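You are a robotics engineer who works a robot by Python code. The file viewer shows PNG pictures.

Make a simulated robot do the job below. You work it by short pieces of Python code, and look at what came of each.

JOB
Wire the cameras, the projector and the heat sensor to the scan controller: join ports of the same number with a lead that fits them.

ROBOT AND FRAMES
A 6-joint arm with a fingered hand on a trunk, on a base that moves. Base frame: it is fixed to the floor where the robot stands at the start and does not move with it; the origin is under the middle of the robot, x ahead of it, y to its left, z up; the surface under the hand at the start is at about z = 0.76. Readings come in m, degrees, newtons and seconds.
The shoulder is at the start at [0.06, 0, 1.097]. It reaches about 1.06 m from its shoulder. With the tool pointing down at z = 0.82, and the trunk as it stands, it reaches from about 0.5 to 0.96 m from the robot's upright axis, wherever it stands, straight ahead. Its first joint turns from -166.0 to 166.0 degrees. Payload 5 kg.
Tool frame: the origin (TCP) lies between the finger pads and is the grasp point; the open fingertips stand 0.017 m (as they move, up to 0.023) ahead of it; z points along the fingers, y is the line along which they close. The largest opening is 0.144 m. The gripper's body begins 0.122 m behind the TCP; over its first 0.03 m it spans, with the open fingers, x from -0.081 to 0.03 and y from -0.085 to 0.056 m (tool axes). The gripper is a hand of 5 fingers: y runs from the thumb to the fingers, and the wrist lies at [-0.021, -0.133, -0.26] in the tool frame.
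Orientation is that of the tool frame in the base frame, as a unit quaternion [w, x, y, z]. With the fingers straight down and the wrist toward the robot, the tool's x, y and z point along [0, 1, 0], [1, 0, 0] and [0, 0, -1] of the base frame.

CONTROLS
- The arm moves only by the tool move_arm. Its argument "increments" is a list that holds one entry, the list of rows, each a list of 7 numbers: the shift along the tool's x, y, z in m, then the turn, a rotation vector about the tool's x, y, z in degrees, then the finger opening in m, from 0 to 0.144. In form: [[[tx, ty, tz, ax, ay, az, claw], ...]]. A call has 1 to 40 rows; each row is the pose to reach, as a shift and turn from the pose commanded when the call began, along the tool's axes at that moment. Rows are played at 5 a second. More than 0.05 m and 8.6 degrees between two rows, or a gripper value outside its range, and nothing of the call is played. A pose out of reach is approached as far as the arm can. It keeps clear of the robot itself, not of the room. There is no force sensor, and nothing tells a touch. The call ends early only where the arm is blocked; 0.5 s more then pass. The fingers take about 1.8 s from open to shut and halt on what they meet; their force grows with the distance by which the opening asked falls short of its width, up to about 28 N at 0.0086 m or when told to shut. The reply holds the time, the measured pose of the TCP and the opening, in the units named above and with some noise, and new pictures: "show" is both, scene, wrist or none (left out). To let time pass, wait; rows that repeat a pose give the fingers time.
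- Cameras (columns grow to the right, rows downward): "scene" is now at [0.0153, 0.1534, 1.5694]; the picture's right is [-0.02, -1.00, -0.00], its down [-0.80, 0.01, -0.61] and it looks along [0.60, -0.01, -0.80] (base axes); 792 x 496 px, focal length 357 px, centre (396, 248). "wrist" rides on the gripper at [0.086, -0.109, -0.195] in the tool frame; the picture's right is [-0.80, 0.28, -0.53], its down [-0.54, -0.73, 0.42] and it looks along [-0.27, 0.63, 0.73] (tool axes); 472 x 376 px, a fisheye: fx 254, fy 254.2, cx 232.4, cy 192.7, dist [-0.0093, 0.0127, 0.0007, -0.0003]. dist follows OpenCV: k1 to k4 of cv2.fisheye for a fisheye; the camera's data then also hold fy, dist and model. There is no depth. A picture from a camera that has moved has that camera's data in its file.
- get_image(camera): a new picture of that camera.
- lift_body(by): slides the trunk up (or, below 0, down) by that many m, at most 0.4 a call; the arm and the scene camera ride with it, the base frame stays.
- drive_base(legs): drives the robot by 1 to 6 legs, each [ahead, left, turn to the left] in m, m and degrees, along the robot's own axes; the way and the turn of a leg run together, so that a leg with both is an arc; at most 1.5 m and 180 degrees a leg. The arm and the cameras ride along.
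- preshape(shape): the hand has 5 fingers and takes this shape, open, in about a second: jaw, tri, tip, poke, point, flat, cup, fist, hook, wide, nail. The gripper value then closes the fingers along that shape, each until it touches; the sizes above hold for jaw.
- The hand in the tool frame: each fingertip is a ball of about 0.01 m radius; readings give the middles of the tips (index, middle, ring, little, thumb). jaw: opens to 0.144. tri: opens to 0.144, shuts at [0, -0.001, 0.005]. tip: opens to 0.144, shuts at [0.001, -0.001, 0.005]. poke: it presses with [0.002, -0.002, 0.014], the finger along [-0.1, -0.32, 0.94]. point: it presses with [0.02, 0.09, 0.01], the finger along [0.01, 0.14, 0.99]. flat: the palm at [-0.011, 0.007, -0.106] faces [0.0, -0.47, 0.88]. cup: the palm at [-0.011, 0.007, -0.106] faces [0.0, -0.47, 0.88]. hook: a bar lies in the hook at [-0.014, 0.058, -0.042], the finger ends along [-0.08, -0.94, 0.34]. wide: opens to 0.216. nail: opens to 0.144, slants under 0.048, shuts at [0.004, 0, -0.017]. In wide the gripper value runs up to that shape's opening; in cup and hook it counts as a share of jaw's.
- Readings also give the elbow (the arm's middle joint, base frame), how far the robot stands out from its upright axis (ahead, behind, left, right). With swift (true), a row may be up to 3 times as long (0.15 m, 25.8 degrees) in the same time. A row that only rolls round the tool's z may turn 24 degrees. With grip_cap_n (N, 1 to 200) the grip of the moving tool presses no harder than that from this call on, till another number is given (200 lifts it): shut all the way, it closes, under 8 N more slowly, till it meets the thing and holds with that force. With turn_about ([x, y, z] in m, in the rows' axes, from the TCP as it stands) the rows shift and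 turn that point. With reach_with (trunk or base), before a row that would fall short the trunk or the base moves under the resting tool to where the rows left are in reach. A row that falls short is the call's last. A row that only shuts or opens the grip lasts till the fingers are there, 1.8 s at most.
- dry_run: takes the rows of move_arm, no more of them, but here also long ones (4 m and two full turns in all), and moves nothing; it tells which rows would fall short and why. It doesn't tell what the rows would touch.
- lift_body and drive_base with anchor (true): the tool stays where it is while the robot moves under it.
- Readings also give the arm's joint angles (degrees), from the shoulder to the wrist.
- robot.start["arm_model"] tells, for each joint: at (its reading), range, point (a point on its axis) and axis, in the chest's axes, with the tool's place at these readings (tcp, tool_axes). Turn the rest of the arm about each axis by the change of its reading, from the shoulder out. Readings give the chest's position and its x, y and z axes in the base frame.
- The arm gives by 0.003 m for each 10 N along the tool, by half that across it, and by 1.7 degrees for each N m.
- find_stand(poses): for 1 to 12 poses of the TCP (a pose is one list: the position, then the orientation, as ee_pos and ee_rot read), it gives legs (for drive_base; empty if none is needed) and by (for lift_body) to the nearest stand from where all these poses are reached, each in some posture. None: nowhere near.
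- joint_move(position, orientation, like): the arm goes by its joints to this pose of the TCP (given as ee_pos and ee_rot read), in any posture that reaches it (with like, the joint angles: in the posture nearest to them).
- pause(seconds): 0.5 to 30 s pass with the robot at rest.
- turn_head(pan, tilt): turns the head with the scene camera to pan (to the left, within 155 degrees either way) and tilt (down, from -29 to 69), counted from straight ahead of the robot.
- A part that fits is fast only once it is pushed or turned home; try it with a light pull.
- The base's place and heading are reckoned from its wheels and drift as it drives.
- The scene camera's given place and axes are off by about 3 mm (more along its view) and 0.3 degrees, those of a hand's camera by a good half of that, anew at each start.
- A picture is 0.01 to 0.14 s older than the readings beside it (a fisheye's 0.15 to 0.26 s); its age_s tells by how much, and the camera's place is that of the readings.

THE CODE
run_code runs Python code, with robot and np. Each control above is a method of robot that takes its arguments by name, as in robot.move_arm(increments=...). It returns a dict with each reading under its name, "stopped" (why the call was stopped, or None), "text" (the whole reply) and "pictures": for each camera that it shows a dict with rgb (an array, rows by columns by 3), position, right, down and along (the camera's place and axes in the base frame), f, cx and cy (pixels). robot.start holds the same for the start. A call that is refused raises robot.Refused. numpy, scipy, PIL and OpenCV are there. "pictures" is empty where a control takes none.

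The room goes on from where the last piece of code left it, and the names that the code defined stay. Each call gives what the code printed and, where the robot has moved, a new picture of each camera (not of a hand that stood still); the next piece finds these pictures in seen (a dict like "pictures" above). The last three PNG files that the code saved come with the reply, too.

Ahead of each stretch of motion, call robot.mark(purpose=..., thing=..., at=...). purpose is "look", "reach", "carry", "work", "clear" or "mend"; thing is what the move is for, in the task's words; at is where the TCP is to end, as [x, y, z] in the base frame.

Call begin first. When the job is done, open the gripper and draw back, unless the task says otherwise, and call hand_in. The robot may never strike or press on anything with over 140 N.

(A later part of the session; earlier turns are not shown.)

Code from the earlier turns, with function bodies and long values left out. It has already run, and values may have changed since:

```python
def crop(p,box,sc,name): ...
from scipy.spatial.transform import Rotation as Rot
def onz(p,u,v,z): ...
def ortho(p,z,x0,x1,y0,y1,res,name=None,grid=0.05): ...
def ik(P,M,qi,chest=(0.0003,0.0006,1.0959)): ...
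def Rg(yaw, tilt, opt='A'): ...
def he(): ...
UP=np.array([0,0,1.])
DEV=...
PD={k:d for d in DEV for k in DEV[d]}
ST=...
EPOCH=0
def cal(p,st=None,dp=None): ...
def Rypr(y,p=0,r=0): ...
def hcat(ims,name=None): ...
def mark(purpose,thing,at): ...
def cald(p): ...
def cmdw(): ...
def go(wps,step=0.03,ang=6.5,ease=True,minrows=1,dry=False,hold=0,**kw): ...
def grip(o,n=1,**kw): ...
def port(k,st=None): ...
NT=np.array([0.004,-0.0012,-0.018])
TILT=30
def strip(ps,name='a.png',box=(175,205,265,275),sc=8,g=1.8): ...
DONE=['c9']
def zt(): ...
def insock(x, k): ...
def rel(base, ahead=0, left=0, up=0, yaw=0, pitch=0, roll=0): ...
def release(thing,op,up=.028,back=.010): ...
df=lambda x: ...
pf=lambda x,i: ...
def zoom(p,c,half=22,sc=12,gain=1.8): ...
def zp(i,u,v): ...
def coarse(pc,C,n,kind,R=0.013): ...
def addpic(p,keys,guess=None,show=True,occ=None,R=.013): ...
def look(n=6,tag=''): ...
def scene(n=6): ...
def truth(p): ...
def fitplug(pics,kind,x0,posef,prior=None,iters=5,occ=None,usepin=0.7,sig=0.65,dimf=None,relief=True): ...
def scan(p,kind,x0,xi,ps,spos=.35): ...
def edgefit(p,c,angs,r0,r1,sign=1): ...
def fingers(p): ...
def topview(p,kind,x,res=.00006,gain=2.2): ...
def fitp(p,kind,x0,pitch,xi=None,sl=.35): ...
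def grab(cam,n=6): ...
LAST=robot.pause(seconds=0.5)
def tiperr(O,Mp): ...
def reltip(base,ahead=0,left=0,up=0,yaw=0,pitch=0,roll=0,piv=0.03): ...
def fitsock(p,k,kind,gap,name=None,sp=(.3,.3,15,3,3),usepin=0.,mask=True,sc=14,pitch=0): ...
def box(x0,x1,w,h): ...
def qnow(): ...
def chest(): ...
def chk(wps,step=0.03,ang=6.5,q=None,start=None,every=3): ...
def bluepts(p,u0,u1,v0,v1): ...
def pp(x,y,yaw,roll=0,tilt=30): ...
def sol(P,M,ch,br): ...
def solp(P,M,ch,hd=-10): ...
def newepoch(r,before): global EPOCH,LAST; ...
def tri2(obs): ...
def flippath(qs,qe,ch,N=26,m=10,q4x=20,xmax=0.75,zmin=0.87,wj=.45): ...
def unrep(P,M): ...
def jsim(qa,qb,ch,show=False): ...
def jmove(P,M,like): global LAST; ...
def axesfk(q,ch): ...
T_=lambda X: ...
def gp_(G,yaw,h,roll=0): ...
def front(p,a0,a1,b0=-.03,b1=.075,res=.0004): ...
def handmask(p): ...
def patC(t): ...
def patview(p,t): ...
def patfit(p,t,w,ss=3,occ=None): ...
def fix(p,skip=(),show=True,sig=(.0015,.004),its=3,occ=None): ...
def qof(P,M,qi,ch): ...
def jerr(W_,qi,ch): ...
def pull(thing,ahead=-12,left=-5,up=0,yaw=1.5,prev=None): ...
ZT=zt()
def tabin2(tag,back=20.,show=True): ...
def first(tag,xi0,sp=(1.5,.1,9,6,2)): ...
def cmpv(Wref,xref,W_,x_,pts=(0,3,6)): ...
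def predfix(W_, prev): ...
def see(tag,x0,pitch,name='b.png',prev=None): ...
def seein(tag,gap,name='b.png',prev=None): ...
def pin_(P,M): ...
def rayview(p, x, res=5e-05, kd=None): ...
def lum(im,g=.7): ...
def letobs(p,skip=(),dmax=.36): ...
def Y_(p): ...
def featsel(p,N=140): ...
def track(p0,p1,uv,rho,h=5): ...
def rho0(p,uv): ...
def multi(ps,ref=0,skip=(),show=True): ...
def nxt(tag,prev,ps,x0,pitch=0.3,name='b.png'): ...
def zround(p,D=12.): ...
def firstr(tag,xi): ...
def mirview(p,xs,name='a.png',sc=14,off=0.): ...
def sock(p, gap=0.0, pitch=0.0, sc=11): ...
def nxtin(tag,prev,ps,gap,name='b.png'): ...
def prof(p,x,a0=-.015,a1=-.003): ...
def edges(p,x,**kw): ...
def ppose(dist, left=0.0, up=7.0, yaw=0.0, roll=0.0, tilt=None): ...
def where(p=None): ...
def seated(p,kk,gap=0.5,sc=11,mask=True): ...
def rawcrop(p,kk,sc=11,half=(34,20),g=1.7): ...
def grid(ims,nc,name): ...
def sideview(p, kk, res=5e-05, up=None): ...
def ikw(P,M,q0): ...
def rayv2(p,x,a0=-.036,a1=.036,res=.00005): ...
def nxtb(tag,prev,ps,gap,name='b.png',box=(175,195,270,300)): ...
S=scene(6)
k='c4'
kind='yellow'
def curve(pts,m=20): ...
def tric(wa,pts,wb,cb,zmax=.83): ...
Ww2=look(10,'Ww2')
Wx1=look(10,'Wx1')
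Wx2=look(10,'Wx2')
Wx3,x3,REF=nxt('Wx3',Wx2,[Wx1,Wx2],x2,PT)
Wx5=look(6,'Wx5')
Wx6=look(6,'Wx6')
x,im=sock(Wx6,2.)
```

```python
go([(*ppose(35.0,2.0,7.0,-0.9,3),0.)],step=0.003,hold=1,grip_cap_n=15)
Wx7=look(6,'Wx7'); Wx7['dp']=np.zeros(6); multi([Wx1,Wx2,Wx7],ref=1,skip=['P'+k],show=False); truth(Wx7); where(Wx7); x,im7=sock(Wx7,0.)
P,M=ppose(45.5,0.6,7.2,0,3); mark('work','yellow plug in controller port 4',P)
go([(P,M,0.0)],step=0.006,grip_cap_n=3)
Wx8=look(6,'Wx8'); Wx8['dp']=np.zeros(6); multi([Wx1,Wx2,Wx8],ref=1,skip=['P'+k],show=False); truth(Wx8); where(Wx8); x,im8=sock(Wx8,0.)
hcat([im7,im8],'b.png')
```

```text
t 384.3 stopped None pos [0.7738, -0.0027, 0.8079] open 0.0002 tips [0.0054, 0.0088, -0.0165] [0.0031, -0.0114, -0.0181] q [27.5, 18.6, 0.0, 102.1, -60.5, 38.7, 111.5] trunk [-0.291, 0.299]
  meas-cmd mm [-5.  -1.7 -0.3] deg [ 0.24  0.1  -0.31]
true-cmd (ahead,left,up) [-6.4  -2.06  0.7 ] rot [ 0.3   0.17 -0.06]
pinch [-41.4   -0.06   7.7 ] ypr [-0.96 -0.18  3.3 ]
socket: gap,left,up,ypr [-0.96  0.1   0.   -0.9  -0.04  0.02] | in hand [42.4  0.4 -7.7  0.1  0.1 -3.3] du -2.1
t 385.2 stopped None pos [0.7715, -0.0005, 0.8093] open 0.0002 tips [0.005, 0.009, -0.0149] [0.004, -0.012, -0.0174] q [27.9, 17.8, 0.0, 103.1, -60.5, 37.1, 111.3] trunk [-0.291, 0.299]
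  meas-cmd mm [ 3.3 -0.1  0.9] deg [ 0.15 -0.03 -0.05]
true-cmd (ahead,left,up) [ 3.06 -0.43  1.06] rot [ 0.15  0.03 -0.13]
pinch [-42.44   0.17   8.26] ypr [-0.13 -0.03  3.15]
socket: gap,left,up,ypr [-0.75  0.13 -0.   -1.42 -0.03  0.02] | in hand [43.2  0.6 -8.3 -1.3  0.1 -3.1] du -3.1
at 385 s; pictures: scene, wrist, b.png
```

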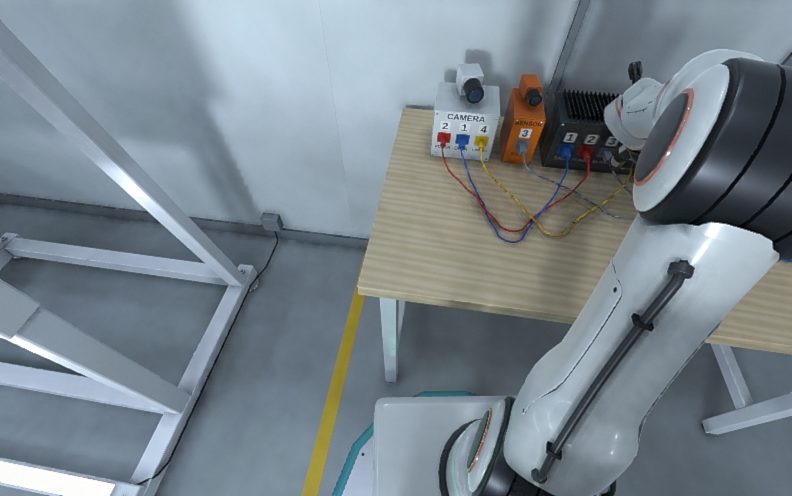

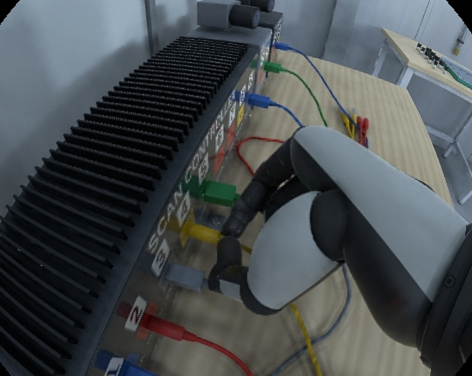

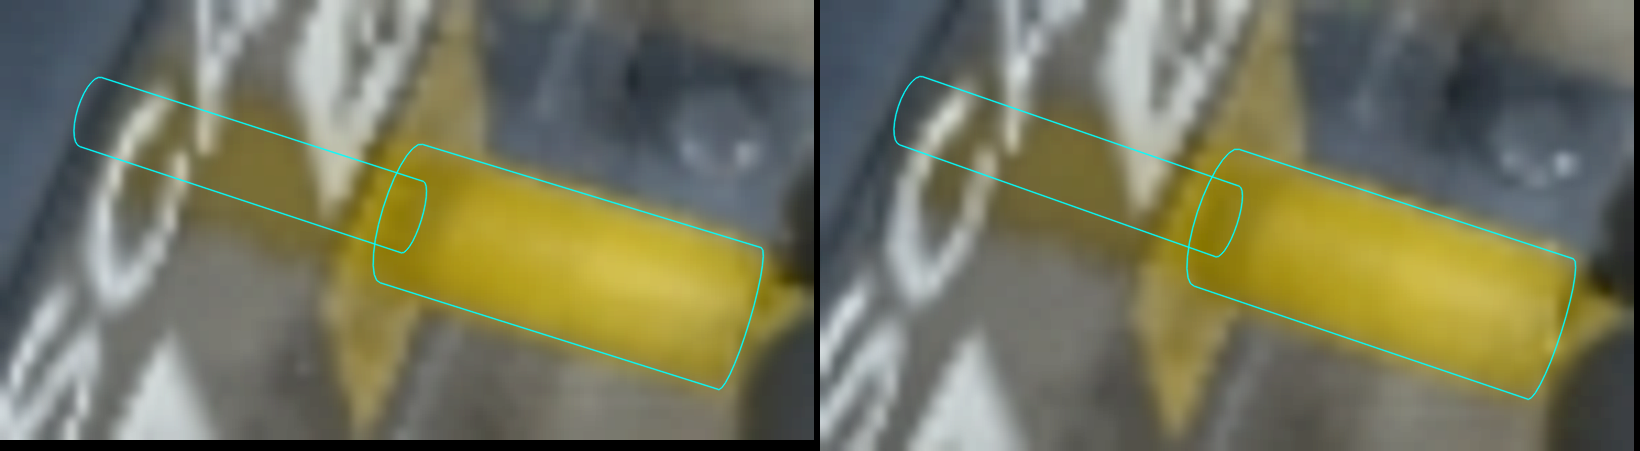

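```python
DONE.append('c4')
ortho(cald(Ww2),ZT+.005,0.44,0.80,-0.42,0.03,.0003,'a.png'); ortho(cal(S),ZT+.005,0.44,0.80,-0.42,0.03,.0003,'b.png')
for kk in ('c5','c6','c7','c8','c9','d7','d5','d6','d9','d8'): print(kk,port(kk)[0].round(4))
crop(Ww2,(0,70,220,260),7,'c.png')
```

```text
c5 [ 0.7965 -0.06    0.8188]
c6 [ 0.7886 -0.1053  0.8188]
c7 [ 0.7807 -0.1506  0.8188]
c8 [ 0.7728 -0.1958  0.8188]
c9 [ 0.7649 -0.2413  0.8188]
d7 [ 0.75   -0.327   0.8188]
d5 [ 0.7418 -0.3744  0.8188]
d6 [ 0.7261 -0.4641  0.8188]
d9 [ 0.7184 -0.5084  0.8188]
d8 [ 0.7107 -0.5526  0.8188]
at 385 s; pictures: a.png, b.png, c.png
```

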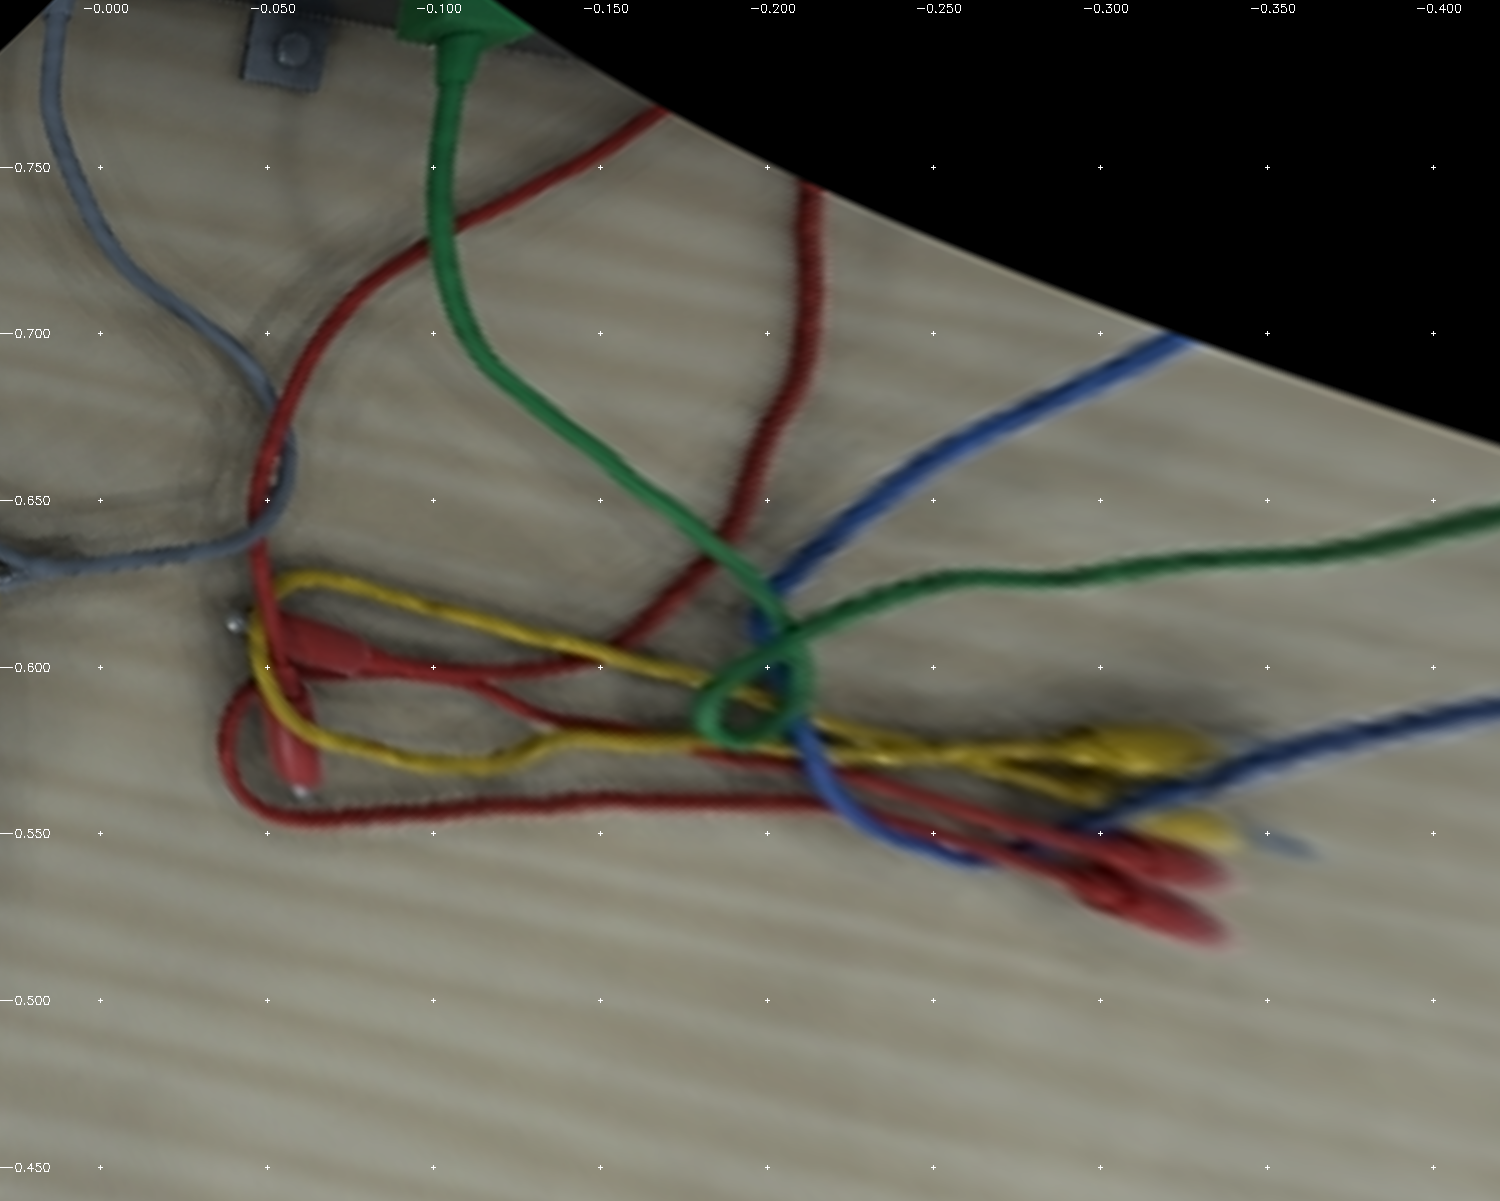

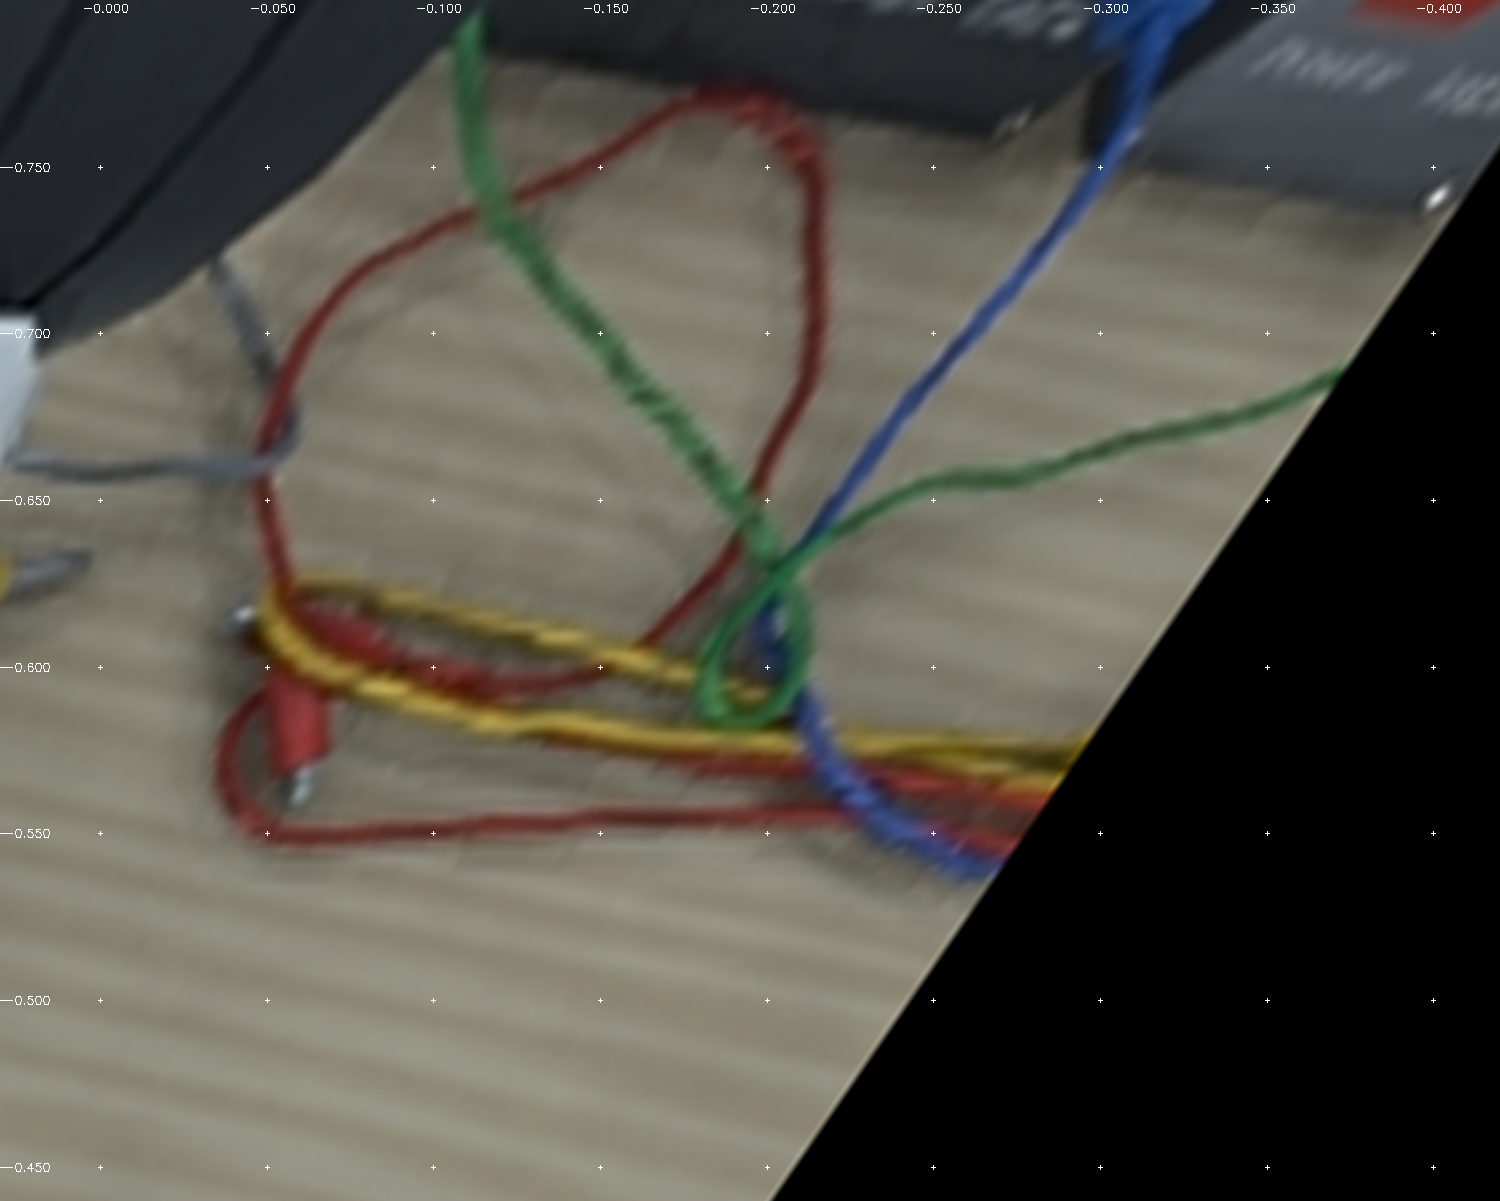

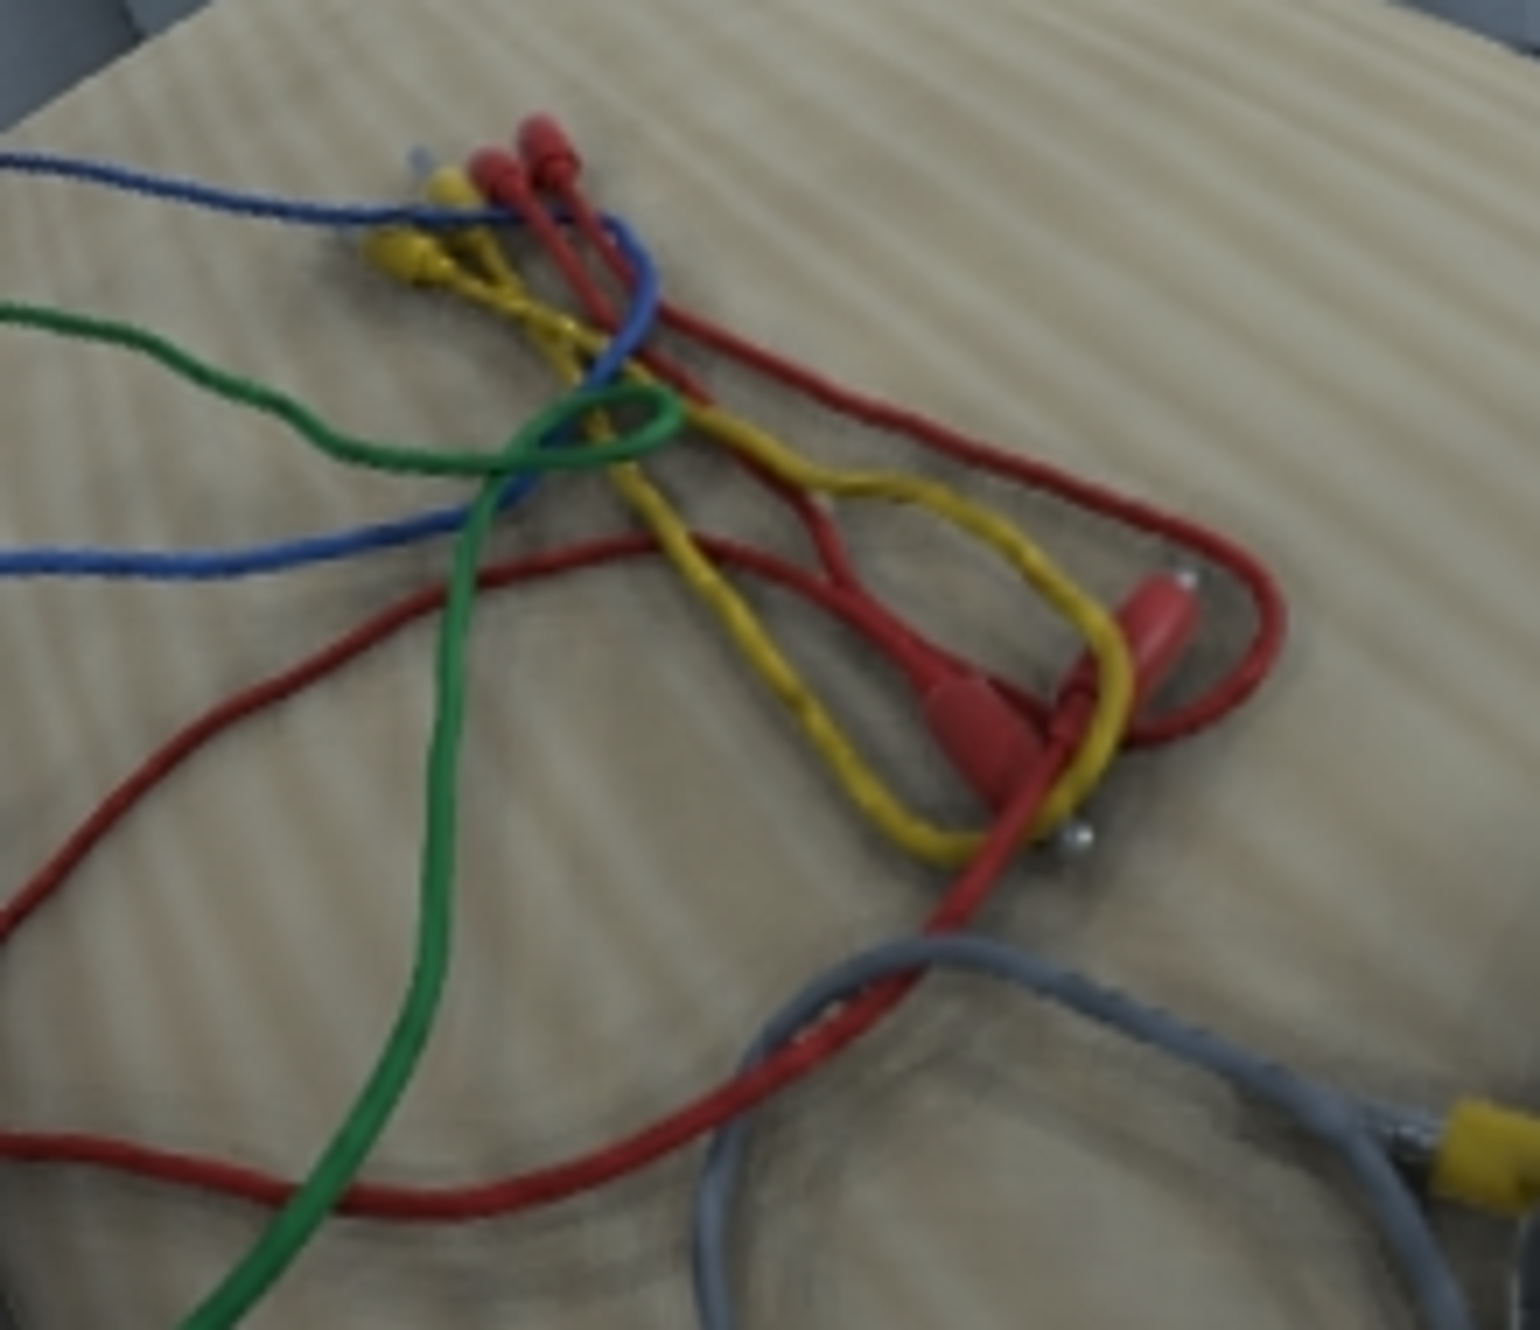

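```python
print(onz(cal(S),705,425,0.0),onz(cal(S),790,405,0.0),onz(cal(S),390,380,0.0))
def pp_(kk,dist,roll=0):
    C,n_=port(kk); Mg=Rypr(np.degrees(np.arctan2(n_[1],n_[0])),0,roll)@Rg(0,TILT); return C+(-n_*dist+UP*8)*1e-3-Mg@NT,Mg
def iks(P,M,ch,q0,hd=0):
    Rz=Rot.from_rotvec([0,0,-np.radians(hd)]).as_matrix(); q_,e=ik(Rz@(P-np.array(ch)),Rz@M,np.array(q0,float),(0,0,0)); return q_.round(0).astype(int).tolist(),round(float(e),3)
T_={'c3':pp_('c3',38,3),'c6':pp_('c6',15,10),'c6pre':pp_('c6',45,10),'c8':pp_('c8',38,3),'d7':pp_('d7',15,-14),'d6':pp_('d6',15,-13),'d8':pp_('d8',15,10),'d8pre':pp_('d8',65,10),
    'h110':gp_([.535,-.315],-110,.0105),'h135':gp_([.49,-.30],-135,.0105),'h90':gp_([.575,-.31],-90,.0105),'r3':gp_([.6,-.12],-90,.0105)}
for ch in ([0.03,-0.2,.882],[0.0,-0.3,.882],[0.03,-0.2,.98]):
    print(ch)
    for nm,(P_,M_) in T_.items(): print('  ',nm,*iks(P_,M_,ch,[0,15,0,105,-70,70,140]))
```

```text
[ 0.37373898 -0.54197349  0.        ] [ 0.43275023 -0.88050153  0.        ] [0.54483935 0.54505403 0.        ]
[0.03, -0.2, 0.882]
   c3 [-34, 45, 0, 61, -75, 101, 122] 0.0
   c6 [-21, 29, 0, 84, -64, 78, 129] 0.0
   c6pre [-23, 25, 0, 90, -64, 77, 132] 0.0
   c8 [-16, 22, 0, 97, -71, 75, 130] 0.0
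   d7 [-8, 24, 0, 101, -89, 76, 130] 0.0
   d6 [8, 21, 0, 106, -90, 61, 132] 0.0
   d8 [26, 19, 0, 99, -48, 40, 103] 0.0
   d8pre [27, 12, 0, 108, -48, 37, 104] 0.0
   h110 [2, 37, 0, 83, -60, 132, 161] 0.0
   h135 [10, 37, 0, 84, -50, 137, 172] 0.016
   h90 [-3, 37, 0, 83, -66, 126, 153] 0.0
   r3 [-19, 48, 0, 66, -70, 146, 151] 0.0
[0.0, -0.3, 0.882]
   c3 [-39, 73, 0, 12, -90, 128, 96] 0.008
   c6 [-28, 42, 0, 65, -66, 91, 124] 0.0
   c6pre [-30, 37, 0, 72, -66, 89, 128] 0.0
   c8 [-25, 32, 0, 82, -71, 86, 128] 0.0
   d7 [-17, 32, 0, 89, -88, 87, 126] 0.0
   d6 [-3, 24, 0, 100, -88, 72, 130] 0.0
   d8 [14, 19, 0, 100, -55, 47, 113] 0.0
   d8pre [15, 11, 0, 110, -56, 45, 116] 0.0
   h110 [-6, 43, 0, 74, -60, 141, 162] 0.0
   h135 [0, 43, 0, 74, -51, 148, 172] 0.031
   h90 [-12, 44, 0, 72, -69, 138, 151] 0.0
   r3 [-26, 57, 0, 48, -81, 164, 140] 0.018
[0.03, -0.2, 0.98]
   c3 [-34, 50, 0, 66, -72, 92, 133] 0.0
   c6 [-21, 36, 0, 88, -65, 68, 141] 0.0
   c6pre [-23, 32, 0, 94, -65, 67, 144] 0.0
   c8 [-16, 30, 0, 100, -73, 66, 144] 0.0
   d7 [-8, 33, 0, 103, -93, 72, 144] 0.0
   d6 [8, 30, 0, 108, -99, 58, 147] 0.0
   d8 [26, 27, 0, 103, -59, 30, 122] 0.0
   d8pre [27, 21, 0, 113, -64, 27, 128] 0.0
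   h110 [3, 46, 0, 84, -51, 117, 172] 0.001
   h135 [11, 49, 0, 79, -46, 131, 172] 0.047
   h90 [-3, 45, 0, 85, -58, 112, 164] 0.0
   r3 [-19, 55, 0, 67, -57, 129, 165] 0.0
at 385 s; pictures: none, as the robot has not moved
```

```python
import inspect
print(TILT,NT,ZT,EPOCH,k,kind); print(ST.keys(),ST['ep'],ST['dev'])
print(DEV,PD)
S=scene(6); crop(S,(0,0,792,496),1.6,'a.png')
ortho(cal(S),ZT+.005,0.36,0.90,-0.62,0.16,0.0006,'b.png')
```

```text
30 [ 0.004  -0.0012 -0.018 ] 0.759823372987716 3 c4 yellow
dict_keys(['w', 's', 'z', 'dev', 'ep', 'off']) {0: array([0., 0., 0.]), 1: array([ 0.00055307, -0.0002867 ,  0.00090097]), 2: array([-0.00364745, -0.00639804,  0.00038266]), 3: array([-0.00319251, -0.00761554,  0.00080899])} {'ctl': array([ 0.79645788, -0.05996034, -0.17237253, -0.00000321]), 'camL': array([ 0.86934601,  0.35857632, -0.17239549,  0.00001769]), 'sen': array([ 0.84536108,  0.22093843, -0.17237253, -0.00001643]), 'prj': array([ 0.74587333, -0.35070179, -0.17245994, -0.00000752]), 'camR': array([ 0.71839188, -0.50834895, -0.17248548,  0.00000951])}
{'ctl': ['c1', 'c2', 'c3', 'c4', 'c5', 'c6', 'c7', 'c8', 'c9'], 'camL': ['d2', 'd1', 'd4'], 'sen': ['d3'], 'prj': ['d7', 'd5'], 'camR': ['d6', 'd9', 'd8']} {'c1': 'ctl', 'c2': 'ctl', 'c3': 'ctl', 'c4': 'ctl', 'c5': 'ctl', 'c6': 'ctl', 'c7': 'ctl', 'c8': 'ctl', 'c9': 'ctl', 'd2': 'camL', 'd1': 'camL', 'd4': 'camL', 'd3': 'sen', 'd7': 'prj', 'd5': 'prj', 'd6': 'camR', 'd9': 'camR', 'd8': 'camR'}
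at 385 s; pictures: a.png, b.png
```

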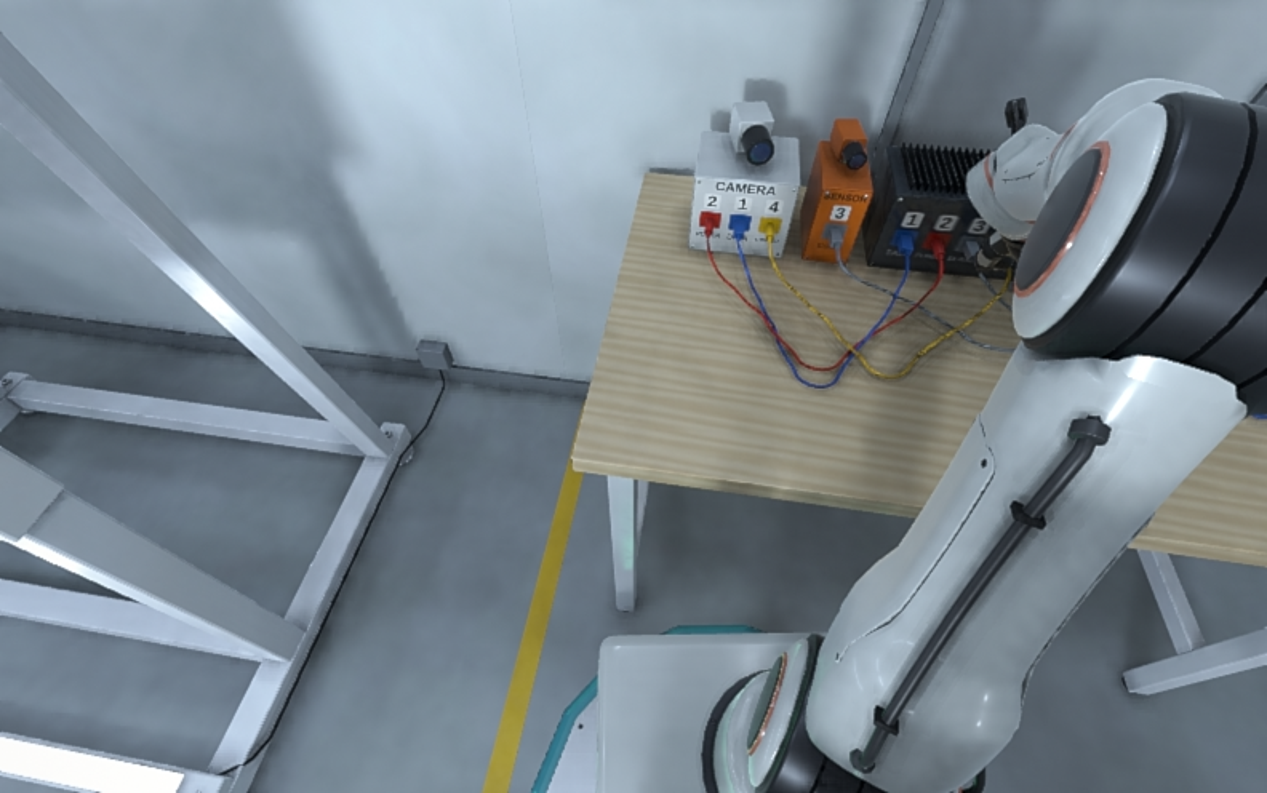

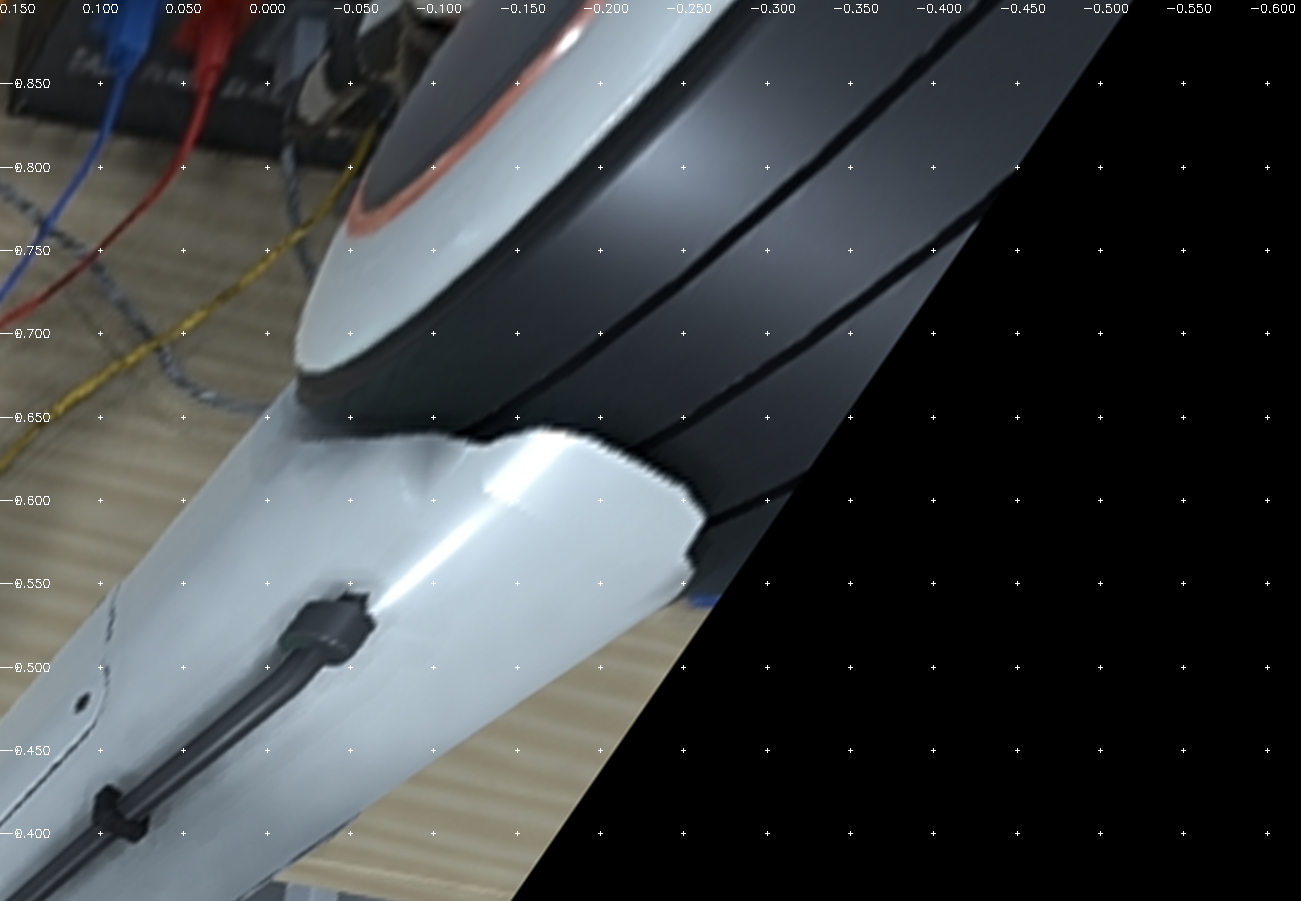

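```python
b=cmdw(); where()
up1=rel(b,up=32)
mark('clear','yellow lead 4',up1[0])
grip(0.009,grip_cap_n=200)
go([(*up1,0.009,0.012)])
W=look(6,'c4up'); W['dp']=np.zeros(6); fix(W); truth(W)
grid([seated(W,kk) for kk in ('c3','c4','c5')]+[rawcrop(W,kk) for kk in ('c3','c4','c5')],3,'a.png')
```

```text
pinch [-45.5   0.6   7.2] ypr [ 0. -0.  3.]
t 386.3 stopped None pos [0.7695, -0.0024, 0.8075] open 0.0086 tips [0.0031, 0.0155, -0.0153] [0.0027, -0.0155, -0.0182] q [28.0, 17.7, 0.0, 103.4, -60.6, 37.1, 111.3] trunk [-0.291, 0.299]
  meas-cmd mm [ 1.3 -2.  -0.9] deg [ 0.18 -0.03 -0.16]
t 387.8 stopped None pos [0.7684, -0.0018, 0.84] open 0.0087 tips [0.0031, 0.0155, -0.0153] [0.0027, -0.0155, -0.0182] q [27.9, 15.5, 0.0, 101.5, -56.9, 40.3, 105.1] trunk [-0.291, 0.299]
  meas-cmd mm [ 0.2 -1.4 -0.4] deg [ 0.18 -0.03 -0.16]
fix c4up 14 dp [-1.19  0.81 -1.04] [ 0.06  0.05 -0.01] pinch sd [0.03 0.04 0.11] px rms 0.05 [('Pc7', [1.5, 1.5], np.float64(0.36))]
true-cmd (ahead,left,up) [ 0.09 -0.15 -0.29] rot [ 0.05  0.1  -0.24]
c4up c3 gap,left,up,ypr [ 2.03  0.02 -0.    3.08 -0.02  0.19] sd gap 1.97
c4up c4 gap,left,up,ypr [ 3.5   0.12 -0.01 -0.46 -0.09  0.08] sd gap 1.54
c4up c5 gap,left,up,ypr [ 1.26 -0.02 -0.01  3.73  0.08  0.46] sd gap 5.73
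at 388 s; pictures: scene, wrist
```

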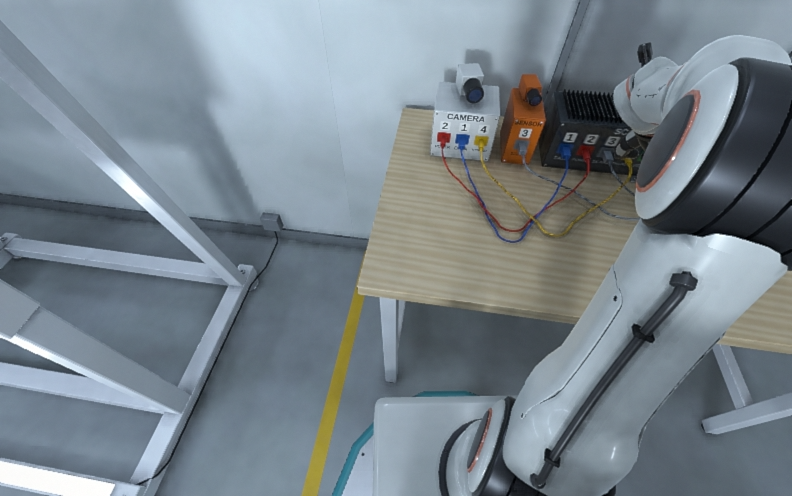

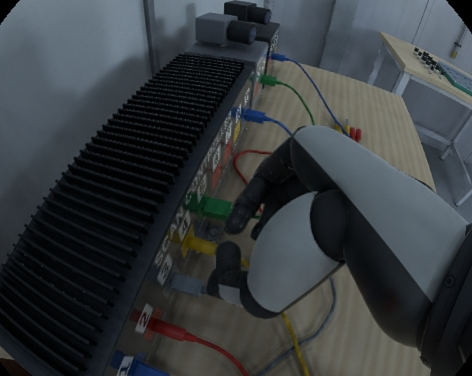

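```python
grid([seated(W,kk,mask=False) for kk in ('c3','c4','c5')]+[rawcrop(W,kk,sc=8) for kk in ('c3','c4','c5')],3,'c.png')
import os; print(os.getcwd(),os.path.getsize('c.png'))
```

```text
c4up c3 gap,left,up,ypr [ 2.38  0.05 -0.01  3.36 -0.03  0.14] sd gap 0.17
c4up c4 gap,left,up,ypr [-1.04  0.07  0.01 -1.07 -0.13  0.11] sd gap 0.20
c4up c5 gap,left,up,ypr [ 1.   -0.06  0.01  3.36 -0.03  0.57] sd gap 0.14
/workdir/runs/start0 691292
at 388 s; pictures: none, as the robot has not moved
```

View /workdir/runs/start0/c.png

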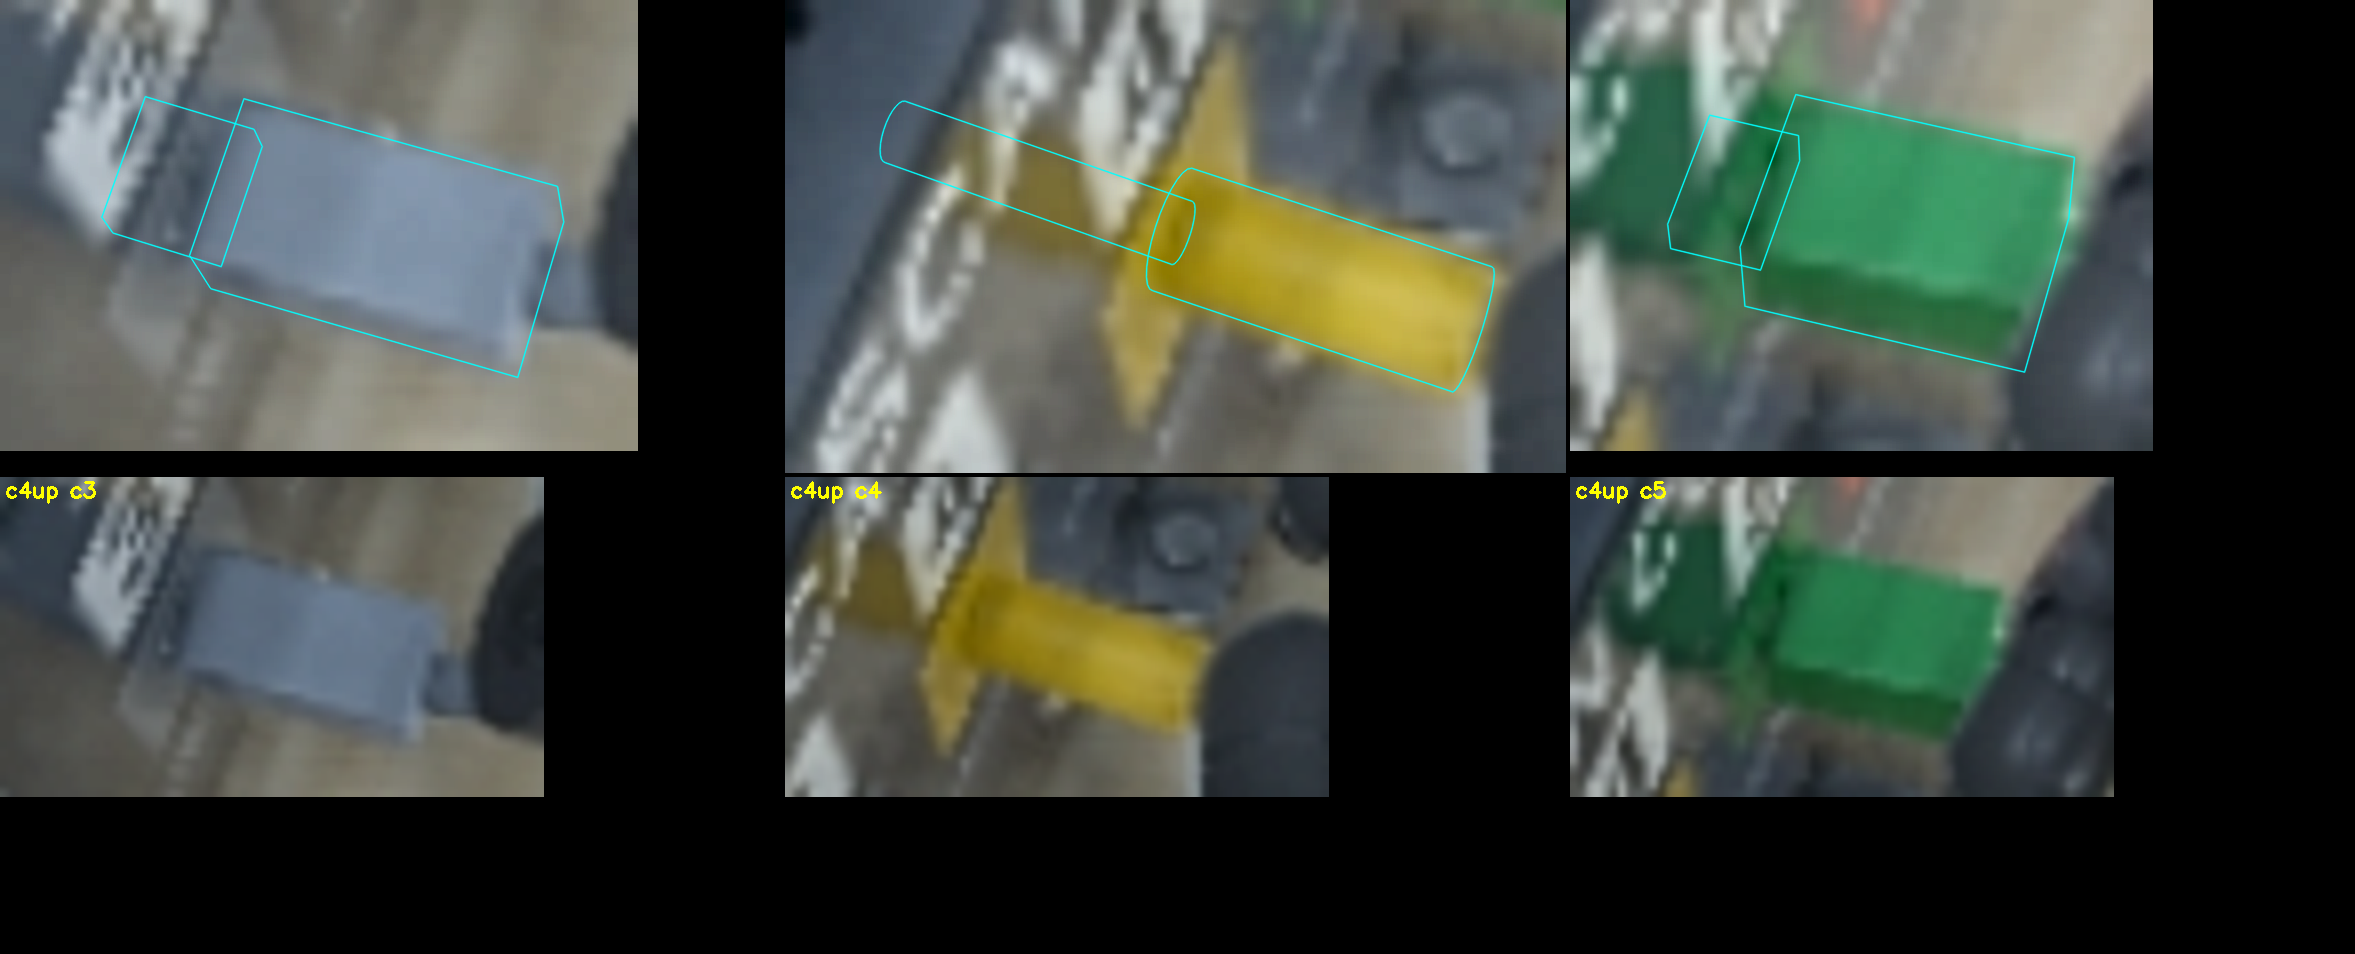

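```python
P1,M1=gp_((0.66,0.02),-25,0.14)
mark('clear','yellow lead 4',P1)
go([(P1,M1,0.017)],step=0.035)
mark('reach','red lead 6',P1+[-0.098,-0.59,0])
bef=LAST; r=robot.drive_base(legs=[[-0.097,-0.59,0]]); newepoch(r,bef); print(r['text'])
S=scene(8); crop(S,(0,0,792,496),1.6,'a.png')
ortho(cal(S),ZT+.005,0.36,0.90,-0.62,0.16,0.0006,'b.png')
```

```text
t 389.4 stopped None pos [0.6671, 0.0219, 0.884] open 0.0159 tips [0.0039, 0.0191, -0.0164] [0.0035, -0.0183, -0.018] q [24.2, 1.9, 0.0, 113.1, -68.2, 57.6, 115.7] trunk [-0.291, 0.299]
  meas-cmd mm [-0.6 -1.7  1.8] deg [-0.04 -0.03  0.16]
chest [0.0214, -0.2157, 0.8834] meas-cmd [-0.5 -2.1  0.8] [0.1  0.02 0.37] None
t: 392.9
ee_pos: [0.5561, -0.5891, 0.8823]
ee_rot: [0.056, 0.942, -0.212, 0.252]
opening: 0.0159
shape: nail
fingertips: [[0.0039, 0.0191, -0.0164], [-0.0125, -0.0064, -0.0672], [-0.0354, -0.0103, -0.0785], [-0.0518, -0.0117, -0.0875], [0.0035, -0.0183, -0.018]]
joint angles: [24.3, 1.9, 0.0, 113.0, -68.1, 57.7, 115.4]
elbow: [0.1279, -0.2401, 1.234]
trunk travel left (down, up): [-0.293, 0.297]
robot x, y, heading: [0.0191, -0.2154, -0.9]
stands out: [0.585, 0.319, 0.319, 0.431]
chest position: [0.0214, -0.2157, 0.8834]
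chest axes: [[0.9999, -0.0156, -0.0006], [0.0156, 0.9999, 0.0], [0.0006, 0.0, 1.0]]
head pan, tilt: [-0.9, 52.7]
at 393 s; pictures: scene, wrist, a.png, b.png
```

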